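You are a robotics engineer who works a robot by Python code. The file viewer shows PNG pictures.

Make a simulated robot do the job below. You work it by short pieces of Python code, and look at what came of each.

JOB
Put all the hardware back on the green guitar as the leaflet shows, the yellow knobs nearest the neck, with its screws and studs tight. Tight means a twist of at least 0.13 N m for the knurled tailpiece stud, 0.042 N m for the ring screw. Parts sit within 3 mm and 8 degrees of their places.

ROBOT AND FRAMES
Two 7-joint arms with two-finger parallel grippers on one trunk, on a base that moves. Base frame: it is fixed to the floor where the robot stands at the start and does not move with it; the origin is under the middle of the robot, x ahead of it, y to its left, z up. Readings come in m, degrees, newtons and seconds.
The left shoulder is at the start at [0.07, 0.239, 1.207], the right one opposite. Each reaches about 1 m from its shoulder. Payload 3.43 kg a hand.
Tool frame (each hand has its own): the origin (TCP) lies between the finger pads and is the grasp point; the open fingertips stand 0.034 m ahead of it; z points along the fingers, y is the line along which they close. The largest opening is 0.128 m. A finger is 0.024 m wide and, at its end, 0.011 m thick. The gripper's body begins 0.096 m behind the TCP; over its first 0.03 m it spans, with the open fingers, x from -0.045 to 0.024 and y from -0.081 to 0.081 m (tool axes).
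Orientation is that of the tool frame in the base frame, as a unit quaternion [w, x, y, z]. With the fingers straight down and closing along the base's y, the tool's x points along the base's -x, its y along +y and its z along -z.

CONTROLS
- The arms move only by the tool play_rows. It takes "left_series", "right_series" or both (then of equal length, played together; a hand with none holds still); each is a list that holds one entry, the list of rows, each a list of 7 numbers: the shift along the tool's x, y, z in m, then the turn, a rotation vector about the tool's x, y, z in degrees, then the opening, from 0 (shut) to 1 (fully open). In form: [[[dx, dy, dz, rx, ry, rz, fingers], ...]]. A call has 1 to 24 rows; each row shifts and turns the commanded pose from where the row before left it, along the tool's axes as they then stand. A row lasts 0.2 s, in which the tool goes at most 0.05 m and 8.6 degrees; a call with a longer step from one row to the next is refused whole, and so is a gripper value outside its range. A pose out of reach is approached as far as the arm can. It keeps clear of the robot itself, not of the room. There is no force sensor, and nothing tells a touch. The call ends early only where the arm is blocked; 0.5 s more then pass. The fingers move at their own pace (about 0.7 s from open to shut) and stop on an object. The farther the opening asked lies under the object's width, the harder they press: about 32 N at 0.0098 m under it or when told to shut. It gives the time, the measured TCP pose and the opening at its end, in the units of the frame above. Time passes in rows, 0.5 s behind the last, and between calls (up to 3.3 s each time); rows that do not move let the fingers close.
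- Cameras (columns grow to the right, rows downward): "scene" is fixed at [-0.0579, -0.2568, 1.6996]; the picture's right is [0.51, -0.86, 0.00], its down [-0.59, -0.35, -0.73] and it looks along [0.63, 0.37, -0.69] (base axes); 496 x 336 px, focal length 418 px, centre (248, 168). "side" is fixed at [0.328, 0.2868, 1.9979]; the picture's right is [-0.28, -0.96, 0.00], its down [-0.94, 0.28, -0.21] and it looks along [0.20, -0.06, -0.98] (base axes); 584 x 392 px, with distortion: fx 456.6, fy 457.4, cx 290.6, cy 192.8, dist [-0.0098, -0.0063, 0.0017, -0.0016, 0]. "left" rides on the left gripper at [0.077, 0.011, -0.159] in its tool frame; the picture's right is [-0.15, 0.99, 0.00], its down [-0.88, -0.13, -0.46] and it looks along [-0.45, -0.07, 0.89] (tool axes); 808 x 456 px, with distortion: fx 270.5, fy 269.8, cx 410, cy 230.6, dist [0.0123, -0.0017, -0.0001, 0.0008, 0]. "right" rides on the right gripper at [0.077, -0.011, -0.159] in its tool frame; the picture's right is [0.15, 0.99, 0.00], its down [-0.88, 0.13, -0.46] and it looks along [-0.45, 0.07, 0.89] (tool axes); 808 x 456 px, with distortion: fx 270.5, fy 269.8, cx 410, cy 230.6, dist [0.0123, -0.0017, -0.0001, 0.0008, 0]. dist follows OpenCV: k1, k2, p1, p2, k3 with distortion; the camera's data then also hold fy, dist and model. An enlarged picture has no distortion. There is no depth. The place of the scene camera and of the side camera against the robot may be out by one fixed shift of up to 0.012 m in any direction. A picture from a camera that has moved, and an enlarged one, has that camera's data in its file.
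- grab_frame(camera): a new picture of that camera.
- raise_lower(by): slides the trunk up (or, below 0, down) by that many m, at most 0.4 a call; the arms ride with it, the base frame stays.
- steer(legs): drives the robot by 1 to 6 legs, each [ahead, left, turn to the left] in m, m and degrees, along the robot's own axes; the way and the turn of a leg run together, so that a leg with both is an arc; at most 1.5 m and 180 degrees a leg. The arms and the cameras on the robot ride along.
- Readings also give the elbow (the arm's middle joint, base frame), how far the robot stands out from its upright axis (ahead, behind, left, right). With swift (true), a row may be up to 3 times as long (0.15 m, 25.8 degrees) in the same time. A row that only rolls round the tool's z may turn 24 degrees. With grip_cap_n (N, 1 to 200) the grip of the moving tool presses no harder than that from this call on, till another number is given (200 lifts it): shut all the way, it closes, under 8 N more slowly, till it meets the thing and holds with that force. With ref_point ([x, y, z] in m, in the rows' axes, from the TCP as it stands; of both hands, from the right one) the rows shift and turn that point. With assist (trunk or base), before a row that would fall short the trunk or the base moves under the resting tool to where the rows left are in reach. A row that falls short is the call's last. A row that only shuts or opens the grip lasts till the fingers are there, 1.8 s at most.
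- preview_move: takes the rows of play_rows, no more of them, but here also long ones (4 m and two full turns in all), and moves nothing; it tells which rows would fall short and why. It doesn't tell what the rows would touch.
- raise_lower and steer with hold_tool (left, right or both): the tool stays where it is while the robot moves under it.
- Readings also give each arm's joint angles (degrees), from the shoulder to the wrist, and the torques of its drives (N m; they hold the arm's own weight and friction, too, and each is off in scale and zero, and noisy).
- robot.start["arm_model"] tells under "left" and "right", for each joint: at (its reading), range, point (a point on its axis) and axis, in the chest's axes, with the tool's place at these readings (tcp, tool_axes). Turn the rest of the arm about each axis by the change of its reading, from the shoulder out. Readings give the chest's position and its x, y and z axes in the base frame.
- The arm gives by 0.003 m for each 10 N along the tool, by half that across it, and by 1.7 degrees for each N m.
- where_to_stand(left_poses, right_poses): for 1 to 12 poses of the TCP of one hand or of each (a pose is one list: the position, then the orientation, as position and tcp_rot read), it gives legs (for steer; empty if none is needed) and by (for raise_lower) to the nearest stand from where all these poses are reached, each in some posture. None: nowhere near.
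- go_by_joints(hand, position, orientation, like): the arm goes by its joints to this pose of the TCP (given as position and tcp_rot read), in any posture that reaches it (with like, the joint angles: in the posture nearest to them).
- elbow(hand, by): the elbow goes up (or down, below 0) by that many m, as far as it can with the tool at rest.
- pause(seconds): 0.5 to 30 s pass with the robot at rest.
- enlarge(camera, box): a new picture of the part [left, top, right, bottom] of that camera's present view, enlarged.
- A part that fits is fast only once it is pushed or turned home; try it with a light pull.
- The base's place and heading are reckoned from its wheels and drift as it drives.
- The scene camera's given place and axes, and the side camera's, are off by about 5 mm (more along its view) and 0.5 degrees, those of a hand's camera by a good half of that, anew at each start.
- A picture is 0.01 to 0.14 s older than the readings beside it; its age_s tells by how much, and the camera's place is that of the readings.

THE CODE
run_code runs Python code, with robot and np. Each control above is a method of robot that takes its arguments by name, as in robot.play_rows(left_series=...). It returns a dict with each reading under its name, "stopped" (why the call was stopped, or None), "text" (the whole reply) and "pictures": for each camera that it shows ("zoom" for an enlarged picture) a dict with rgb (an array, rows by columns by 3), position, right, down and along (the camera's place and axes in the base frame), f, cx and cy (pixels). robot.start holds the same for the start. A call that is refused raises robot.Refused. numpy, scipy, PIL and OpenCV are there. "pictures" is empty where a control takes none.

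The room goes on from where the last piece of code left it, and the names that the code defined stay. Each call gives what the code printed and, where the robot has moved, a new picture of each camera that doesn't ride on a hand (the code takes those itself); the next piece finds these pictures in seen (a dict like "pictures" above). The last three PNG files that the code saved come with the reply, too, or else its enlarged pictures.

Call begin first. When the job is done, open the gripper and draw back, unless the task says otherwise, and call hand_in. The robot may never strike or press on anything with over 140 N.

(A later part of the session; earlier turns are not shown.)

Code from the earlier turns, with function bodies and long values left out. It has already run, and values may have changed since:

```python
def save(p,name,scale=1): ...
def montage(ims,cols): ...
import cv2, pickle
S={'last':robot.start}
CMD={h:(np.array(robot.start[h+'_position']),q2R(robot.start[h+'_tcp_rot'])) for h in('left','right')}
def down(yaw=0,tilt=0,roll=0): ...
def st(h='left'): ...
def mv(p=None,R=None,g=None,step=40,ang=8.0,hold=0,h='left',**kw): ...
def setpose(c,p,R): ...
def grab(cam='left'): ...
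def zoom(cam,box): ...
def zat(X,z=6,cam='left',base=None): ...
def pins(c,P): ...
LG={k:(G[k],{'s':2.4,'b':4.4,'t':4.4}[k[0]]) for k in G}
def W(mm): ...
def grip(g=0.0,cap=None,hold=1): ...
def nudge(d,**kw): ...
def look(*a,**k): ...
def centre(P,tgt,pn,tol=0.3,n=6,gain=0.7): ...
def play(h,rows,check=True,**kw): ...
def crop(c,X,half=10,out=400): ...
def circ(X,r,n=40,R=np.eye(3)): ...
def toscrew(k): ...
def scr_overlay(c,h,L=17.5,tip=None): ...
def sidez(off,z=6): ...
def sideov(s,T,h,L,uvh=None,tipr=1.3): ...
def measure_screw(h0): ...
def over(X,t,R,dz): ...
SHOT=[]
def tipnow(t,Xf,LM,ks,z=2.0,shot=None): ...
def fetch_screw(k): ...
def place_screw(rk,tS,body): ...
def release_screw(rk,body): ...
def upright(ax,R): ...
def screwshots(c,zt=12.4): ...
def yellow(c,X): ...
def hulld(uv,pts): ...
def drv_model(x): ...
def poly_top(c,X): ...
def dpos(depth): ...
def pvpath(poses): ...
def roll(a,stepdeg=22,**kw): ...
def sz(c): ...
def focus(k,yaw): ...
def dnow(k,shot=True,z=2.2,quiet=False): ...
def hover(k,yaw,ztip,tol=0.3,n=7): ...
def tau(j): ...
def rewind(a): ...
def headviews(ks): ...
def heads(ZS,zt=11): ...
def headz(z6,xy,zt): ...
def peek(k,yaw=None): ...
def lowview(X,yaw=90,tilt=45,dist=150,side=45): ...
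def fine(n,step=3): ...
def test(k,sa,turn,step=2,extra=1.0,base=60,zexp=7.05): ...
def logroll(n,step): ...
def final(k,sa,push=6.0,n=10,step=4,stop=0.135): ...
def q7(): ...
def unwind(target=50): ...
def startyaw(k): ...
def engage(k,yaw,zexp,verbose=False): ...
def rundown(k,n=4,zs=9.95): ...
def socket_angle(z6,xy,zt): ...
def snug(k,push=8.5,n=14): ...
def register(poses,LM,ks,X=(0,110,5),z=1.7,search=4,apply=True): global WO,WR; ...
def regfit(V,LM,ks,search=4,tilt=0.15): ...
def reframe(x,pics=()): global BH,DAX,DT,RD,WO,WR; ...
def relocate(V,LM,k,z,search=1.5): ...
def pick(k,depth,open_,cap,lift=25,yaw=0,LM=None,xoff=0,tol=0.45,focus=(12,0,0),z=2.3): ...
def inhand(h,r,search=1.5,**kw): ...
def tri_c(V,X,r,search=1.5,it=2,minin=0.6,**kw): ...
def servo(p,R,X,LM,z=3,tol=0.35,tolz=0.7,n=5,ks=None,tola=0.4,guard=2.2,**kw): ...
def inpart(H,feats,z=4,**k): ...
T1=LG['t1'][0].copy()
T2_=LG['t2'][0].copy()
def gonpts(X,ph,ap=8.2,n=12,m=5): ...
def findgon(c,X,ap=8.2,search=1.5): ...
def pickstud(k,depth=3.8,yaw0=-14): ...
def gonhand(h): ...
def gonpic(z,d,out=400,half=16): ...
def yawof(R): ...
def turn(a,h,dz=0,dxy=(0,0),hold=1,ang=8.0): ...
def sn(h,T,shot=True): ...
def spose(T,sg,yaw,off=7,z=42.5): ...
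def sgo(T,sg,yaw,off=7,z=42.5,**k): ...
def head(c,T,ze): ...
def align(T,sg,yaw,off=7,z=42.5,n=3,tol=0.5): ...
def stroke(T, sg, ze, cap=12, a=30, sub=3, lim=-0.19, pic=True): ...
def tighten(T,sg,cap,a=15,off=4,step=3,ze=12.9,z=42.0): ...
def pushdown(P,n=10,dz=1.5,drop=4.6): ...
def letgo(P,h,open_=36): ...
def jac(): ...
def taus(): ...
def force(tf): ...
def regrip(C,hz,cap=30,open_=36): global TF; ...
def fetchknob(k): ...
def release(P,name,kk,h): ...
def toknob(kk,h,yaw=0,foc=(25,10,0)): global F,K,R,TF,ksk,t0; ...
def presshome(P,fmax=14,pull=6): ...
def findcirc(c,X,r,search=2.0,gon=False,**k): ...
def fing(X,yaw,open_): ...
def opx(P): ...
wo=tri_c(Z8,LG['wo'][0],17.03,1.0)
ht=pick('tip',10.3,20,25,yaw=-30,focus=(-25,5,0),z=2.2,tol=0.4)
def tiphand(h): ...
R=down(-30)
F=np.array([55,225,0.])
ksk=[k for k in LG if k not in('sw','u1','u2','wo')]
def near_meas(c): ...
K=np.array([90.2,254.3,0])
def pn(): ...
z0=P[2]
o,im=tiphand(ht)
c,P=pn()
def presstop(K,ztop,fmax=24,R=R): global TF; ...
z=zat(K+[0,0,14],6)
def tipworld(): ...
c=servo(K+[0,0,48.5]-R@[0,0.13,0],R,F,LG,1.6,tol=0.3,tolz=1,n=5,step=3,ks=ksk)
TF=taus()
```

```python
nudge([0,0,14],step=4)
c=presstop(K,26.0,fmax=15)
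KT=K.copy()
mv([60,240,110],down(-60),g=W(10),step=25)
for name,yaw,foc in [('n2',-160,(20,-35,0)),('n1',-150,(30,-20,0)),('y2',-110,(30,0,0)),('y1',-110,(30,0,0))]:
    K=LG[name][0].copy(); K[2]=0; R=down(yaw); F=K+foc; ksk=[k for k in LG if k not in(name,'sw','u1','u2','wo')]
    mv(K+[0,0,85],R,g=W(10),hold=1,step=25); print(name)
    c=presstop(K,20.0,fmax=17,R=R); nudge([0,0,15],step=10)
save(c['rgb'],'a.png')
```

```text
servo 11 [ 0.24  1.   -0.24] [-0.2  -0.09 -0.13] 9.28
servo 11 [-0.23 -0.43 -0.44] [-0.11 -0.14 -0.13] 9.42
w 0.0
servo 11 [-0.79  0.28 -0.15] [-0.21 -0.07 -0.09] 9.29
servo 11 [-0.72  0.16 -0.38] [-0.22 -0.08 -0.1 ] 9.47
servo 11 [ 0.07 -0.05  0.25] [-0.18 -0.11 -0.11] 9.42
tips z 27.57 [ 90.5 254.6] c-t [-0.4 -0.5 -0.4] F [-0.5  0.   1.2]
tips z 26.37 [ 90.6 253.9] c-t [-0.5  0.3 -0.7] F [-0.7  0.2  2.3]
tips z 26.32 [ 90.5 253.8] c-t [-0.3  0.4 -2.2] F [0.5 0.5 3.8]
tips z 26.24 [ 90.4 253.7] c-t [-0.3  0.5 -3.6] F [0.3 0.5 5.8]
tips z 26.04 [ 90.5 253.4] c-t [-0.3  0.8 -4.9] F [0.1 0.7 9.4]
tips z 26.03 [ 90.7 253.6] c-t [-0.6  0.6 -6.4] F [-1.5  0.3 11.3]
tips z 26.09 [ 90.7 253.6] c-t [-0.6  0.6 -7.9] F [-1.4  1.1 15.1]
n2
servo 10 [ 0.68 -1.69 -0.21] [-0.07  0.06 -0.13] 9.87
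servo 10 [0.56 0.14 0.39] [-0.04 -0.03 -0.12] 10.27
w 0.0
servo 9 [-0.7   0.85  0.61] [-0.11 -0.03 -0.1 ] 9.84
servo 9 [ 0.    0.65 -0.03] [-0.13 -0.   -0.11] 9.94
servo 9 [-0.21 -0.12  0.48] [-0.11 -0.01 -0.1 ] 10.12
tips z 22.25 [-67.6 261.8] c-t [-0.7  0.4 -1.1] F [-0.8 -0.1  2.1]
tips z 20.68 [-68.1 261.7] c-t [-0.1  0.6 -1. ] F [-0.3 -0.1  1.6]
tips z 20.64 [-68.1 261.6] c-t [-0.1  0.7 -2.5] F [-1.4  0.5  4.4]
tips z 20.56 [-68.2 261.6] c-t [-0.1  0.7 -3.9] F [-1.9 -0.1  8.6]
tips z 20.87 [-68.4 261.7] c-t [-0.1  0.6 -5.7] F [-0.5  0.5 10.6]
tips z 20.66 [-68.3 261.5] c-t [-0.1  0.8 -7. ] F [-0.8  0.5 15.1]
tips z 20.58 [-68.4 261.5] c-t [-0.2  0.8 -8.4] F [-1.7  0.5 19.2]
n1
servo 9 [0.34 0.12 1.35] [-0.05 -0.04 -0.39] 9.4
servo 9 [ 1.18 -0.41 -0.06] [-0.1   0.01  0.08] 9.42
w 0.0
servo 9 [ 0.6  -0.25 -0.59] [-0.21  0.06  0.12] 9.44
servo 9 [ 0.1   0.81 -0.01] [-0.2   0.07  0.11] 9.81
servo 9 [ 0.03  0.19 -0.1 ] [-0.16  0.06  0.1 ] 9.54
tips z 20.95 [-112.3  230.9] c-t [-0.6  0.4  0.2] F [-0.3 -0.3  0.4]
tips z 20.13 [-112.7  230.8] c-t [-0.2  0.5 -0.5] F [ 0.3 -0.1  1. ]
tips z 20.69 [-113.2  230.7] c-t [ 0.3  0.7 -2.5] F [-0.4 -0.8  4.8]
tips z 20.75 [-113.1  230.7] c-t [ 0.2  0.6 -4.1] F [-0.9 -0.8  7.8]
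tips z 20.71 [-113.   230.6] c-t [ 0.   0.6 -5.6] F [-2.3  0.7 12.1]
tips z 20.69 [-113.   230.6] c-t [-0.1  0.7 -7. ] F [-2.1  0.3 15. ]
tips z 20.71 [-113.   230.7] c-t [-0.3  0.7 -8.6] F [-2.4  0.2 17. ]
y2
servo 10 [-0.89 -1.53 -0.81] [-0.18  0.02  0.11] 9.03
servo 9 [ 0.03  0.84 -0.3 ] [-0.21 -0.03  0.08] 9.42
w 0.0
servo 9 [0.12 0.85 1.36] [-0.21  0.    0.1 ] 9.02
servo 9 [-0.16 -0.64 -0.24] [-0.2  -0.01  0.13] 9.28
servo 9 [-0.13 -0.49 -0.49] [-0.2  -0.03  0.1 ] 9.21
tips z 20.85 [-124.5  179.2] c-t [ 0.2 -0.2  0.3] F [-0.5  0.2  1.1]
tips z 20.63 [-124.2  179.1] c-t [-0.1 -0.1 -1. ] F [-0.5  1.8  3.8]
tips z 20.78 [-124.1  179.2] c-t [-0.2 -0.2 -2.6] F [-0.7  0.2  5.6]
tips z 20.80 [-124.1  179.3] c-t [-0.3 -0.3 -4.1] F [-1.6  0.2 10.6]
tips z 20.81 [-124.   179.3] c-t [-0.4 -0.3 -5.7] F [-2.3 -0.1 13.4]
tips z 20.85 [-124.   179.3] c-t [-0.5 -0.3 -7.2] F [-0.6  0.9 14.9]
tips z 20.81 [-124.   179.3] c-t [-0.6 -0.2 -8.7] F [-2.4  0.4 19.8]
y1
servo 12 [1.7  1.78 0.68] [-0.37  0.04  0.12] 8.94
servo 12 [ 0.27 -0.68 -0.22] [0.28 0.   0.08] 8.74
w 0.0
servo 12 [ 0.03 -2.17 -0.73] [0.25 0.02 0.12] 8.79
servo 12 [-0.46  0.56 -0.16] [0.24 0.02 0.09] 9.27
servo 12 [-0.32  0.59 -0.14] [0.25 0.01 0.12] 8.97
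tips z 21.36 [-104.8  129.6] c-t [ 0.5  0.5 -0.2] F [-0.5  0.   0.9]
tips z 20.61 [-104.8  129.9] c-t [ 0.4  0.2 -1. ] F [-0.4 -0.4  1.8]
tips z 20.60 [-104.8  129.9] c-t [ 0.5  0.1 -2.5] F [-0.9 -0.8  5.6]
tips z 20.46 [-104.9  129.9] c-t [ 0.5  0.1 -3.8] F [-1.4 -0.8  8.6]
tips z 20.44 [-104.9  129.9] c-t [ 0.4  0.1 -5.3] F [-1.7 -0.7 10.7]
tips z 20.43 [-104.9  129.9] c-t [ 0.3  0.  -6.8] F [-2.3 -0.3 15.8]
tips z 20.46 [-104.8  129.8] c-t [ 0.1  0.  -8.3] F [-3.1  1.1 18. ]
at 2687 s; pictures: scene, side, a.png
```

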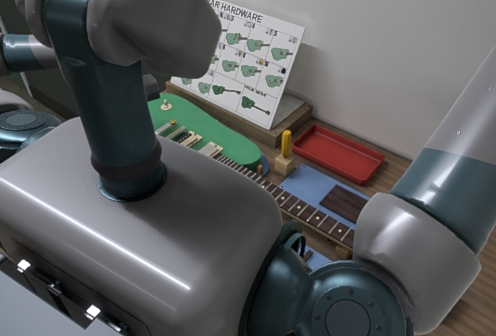

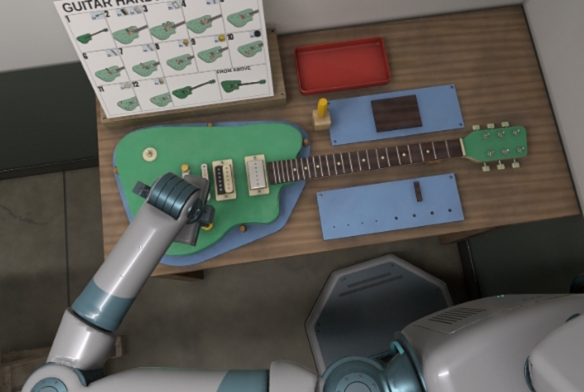

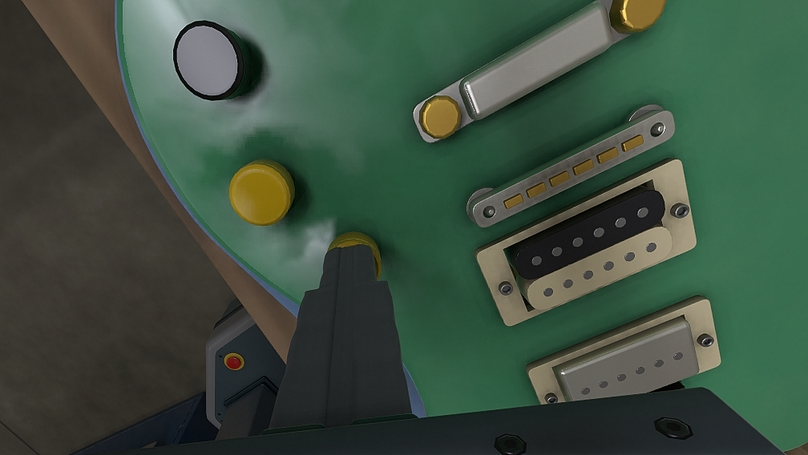

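```python
mv([-80,140,120],down(-70),g=W(120),step=25)
LG['wo']=(wo.copy(),16.96); LG.pop('sw')
VA=[]; ZA=[]
for p,yaw,X in [([70,240,80],-100,[45,215,0]),([85,245,80],-25,[50,220,0]),([75,235,80],50,[50,215,0])]:
    mv(p,down(yaw),g=W(100),hold=2); c=look(np.array(X,float),LG,1.5); VA.append(c)
    z6=zat(KT+[0,0,14],6); setpose(z6,*c['T']); ZA.append(z6)
sh=tri_c(ZA,KT+[0,0,23.6],4.75,1.0,far=80,minin=0.5,fixr=True,rtol=0,minsc=1.5)
ims=[]
for z6 in ZA:
    cc=crop(z6,KT+[0,0,15],13,400); im=np.clip(cc['rgb']*1.4,0,255).astype(np.uint8)
    for dz,r in [(0,4.75),(-13.3,4.72)]:
        for u in pins(cc,circ(sh+[0,0,dz],r,20)): cv2.circle(im,(int(round(u[0])),int(round(u[1]))),1,(255,0,0),-1)
    ims.append(im)
save(montage(ims,3),'a.png')
mv([60,90,150],down(0),g=W(125),hold=1); mv([90,80,170],down(90),hold=2)
g=grab('left'); save(g['rgb'],'b.png')
```

```text
loc ['n1', 'n2', 'u1', 'u2', 'wo'] d [-0.42 -0.22 -0.01 -0.06 -0.1  -0.11] res 0.75
loc ['pm0', 'pm2', 'pm5', 'z0', 'z1', 'z2', 'z3', 'z4', 'z5', 'd0', 's4', 'g1', 'g2', 'y1', 'u1', 'u2', 'wo'] d [ 1.01  0.63 -0.26 -0.01  0.03 -0.03] res 1.15
loc ['g2', 'n2', 'u2', 'wo'] d [ 0.59  0.49 -1.74 -0.02 -0.18 -0.11] res 0.66
n 3 [ 90.08 253.37  23.29] r [4.75 4.75 4.75] res 2.83
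at 2700 s; pictures: scene, side, a.png, b.png
```

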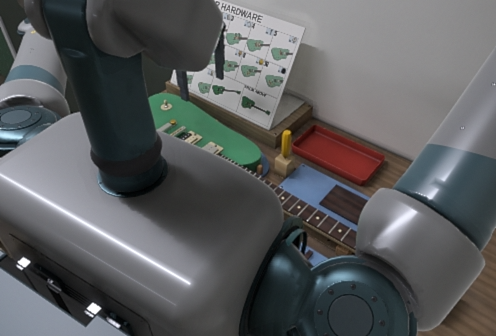

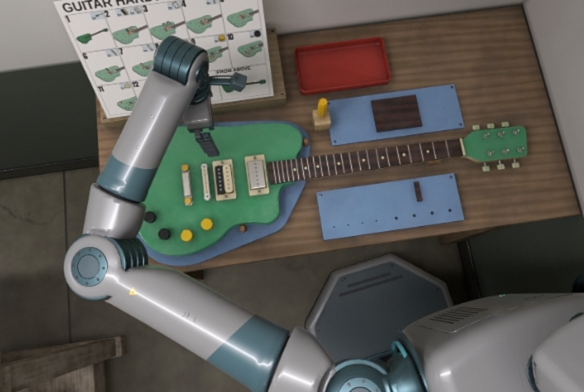

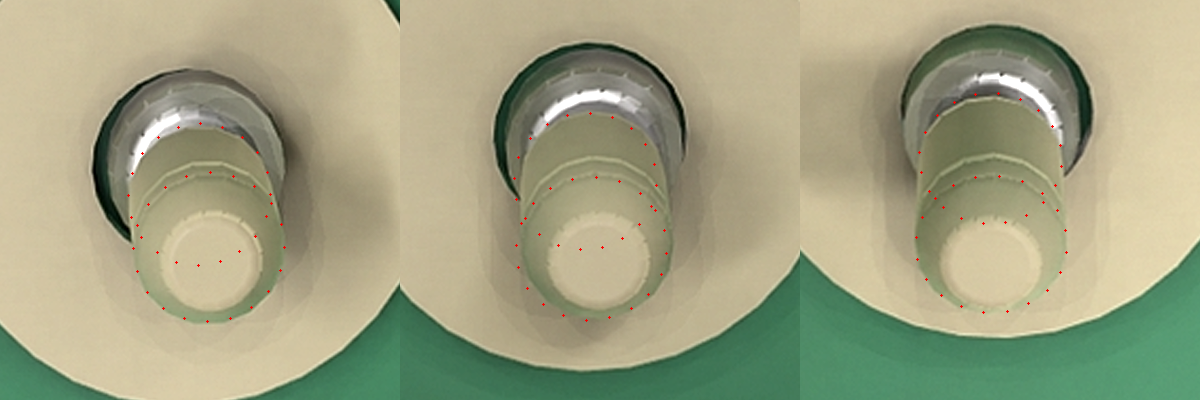

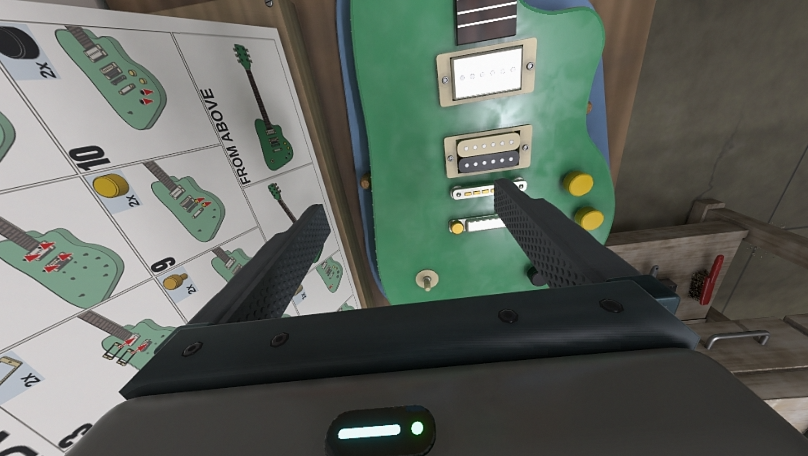

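```python
a=zoom('left',[205,104,340,180]); b=zoom('left',[60,45,195,121])
save(np.hstack([np.rot90(a['rgb'],-1),np.rot90(b['rgb'],-1)]),'a.png')
mv([20,110,190],down(90),hold=2)
c=look(np.array([-10,110,0.]),LG,1.3,[k for k in LG if k not in('u1','u2')]); save(c['rgb'],'b.png')
```

```text
loc ['pm0', 'pm2', 'pm5', 'z0', 'z1', 'z2', 'z4', 's4', 'g1', 'g2', 'y1', 'n2', 'wo'] d [ 0.12  0.18 -0.03 -0.06 -0.03  0.02] res 0.75
at 2701 s; pictures: scene, side, a.png, b.png
```

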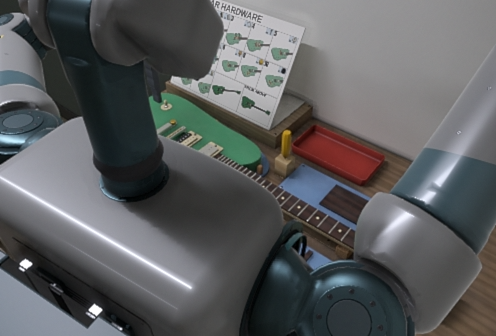

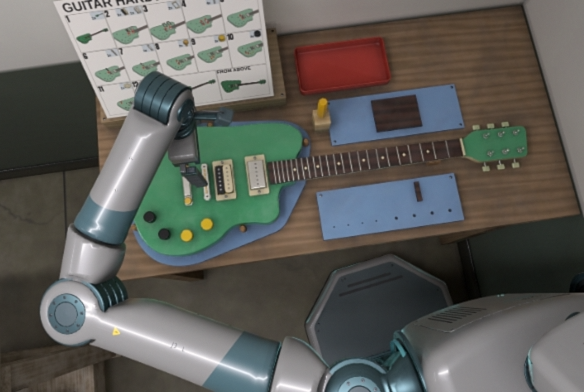

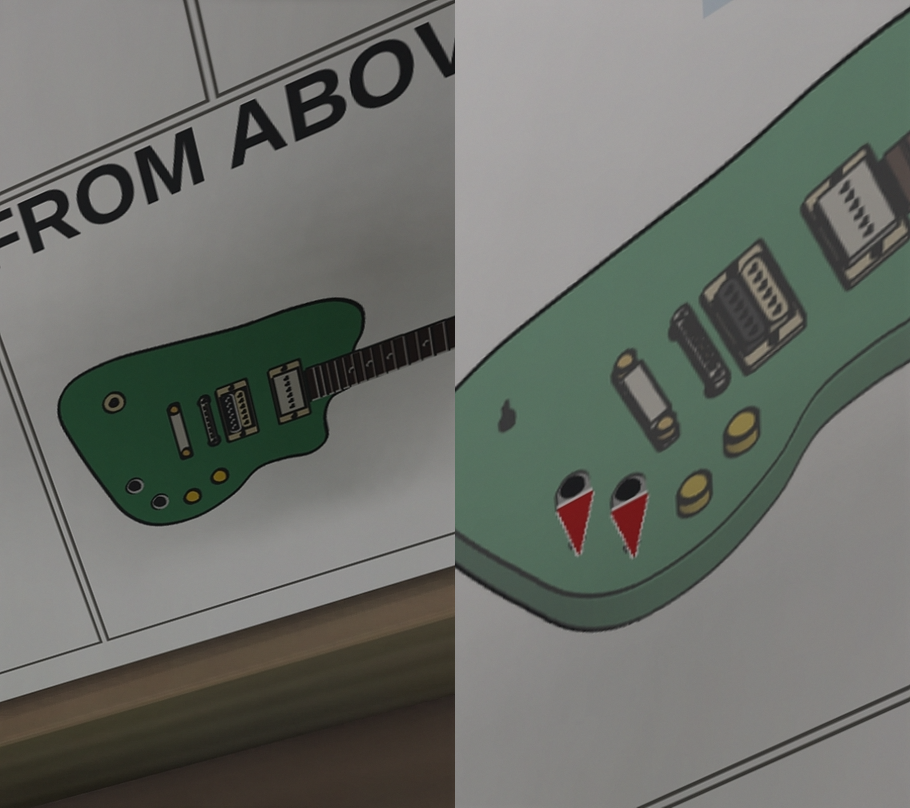

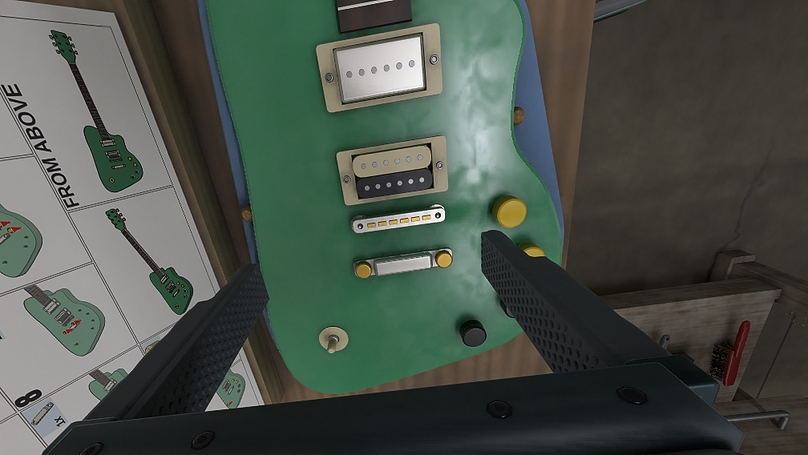

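```python
mv([-10,120,100],down(0),g=W(125),hold=2)
c=look(np.array([-10,110,0.]),LG,1.5,[k for k in LG if k not in('u1','u2')]); ims=[]
for T in (T1,T2_):
    z6,d=head(c,T,13.5); print('stud',d['C'].round(2),'angle %.1f'%d['ph']); ims.append(crop(z6,d['C'],14,300)['rgb'])
mv([-10,45,100],down(0),hold=2); c=look(np.array([-10,45,0.]),LG,1.5,[k for k in LG if k not in('u1','u2')])
for k in ['s1','s2','s3','s4']:
    z6=zat(LG[k][0],6); setpose(z6,*c['T']); d=findcirc(z6,LG[k][0],LG[k][1],1.0,**(LG[k][2] if len(LG[k])>2 else {})); print(k,LG[k][0].round(1),None if d is None else d['C'].round(1)); ims.append(crop(z6,LG[k][0],10,300)['rgb'])
save(montage(ims,6),'b.png')
mv([-40,150,260],down(0),g=1.0,step=30); mv([-110,420,330],down(0),hold=2); st()
a=zoom('side',[95,90,375,278]); save(a['rgb'],'a.png',1.5)
```

```text
loc ['pm0', 'pm2', 'z0', 'z1', 'z2', 'z3', 'z4', 'z5', 'd0', 'd1', 'g1', 'g2', 'y1', 'n2'] d [-0.31  0.37 -0.54  0.01  0.    0.04] res 0.28
stud [-40.94 170.08  13.5 ] angle 1.2
stud [ 41.09 170.14  13.5 ] angle -2.4
loc ['pm0', 'pm2', 'pm5', 'z0', 'z1', 'z2', 'z3', 'z4', 'z5', 'd0', 'd1', 's3', 's4', 'g1', 'g2', 'y1', 'wo'] d [ 0.48  0.37 -0.33 -0.04 -0.   -0.04] res 0.53
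s1 [-42.5   0.   10.2] [-42.3  -0.1  10.2]
s2 [42.5  0.  10.2] [42.9 -0.2 10.2]
s3 [-42.5  80.   10.2] [-42.3  80.   10.2]
s4 [42.5 80.  10.2] [42.9 80.  10.2]
l pos [-113.6  418.8  332.4] err [-3.6 -1.2  2.4] [-0.02  0.23  0.23] w 128.0 q [ 111   78  -85   73   86 -116  -15] tau [13.52, -8.84, 8.59, 0.83, -0.01, 0.12, 0.0]
at 2709 s; pictures: scene, side, b.png, a.png
```

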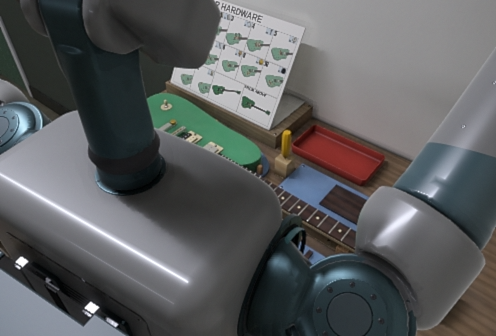

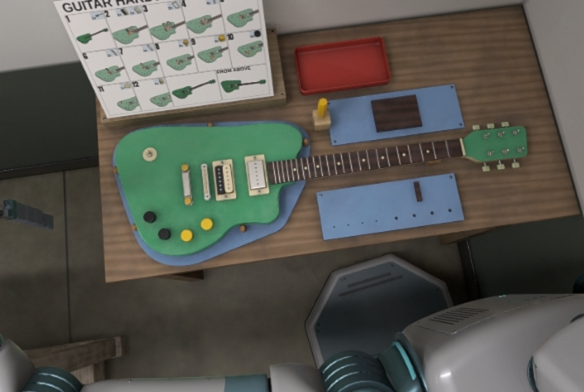

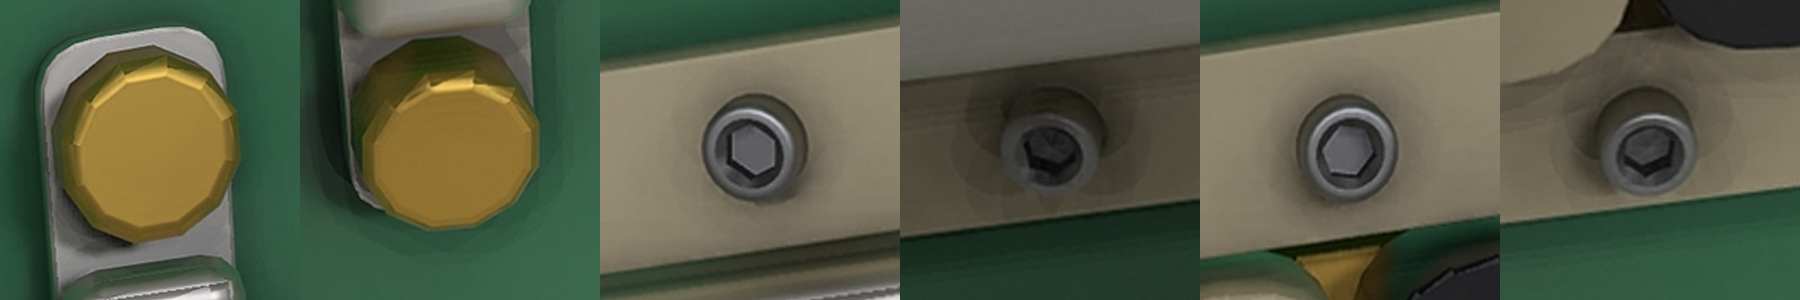

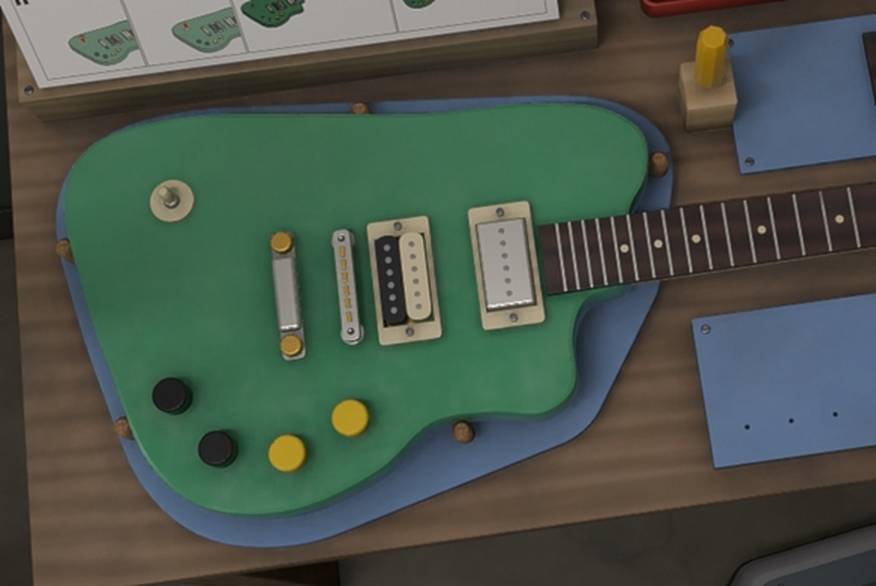

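Request:
hand_in()

```text
Handed in.
```

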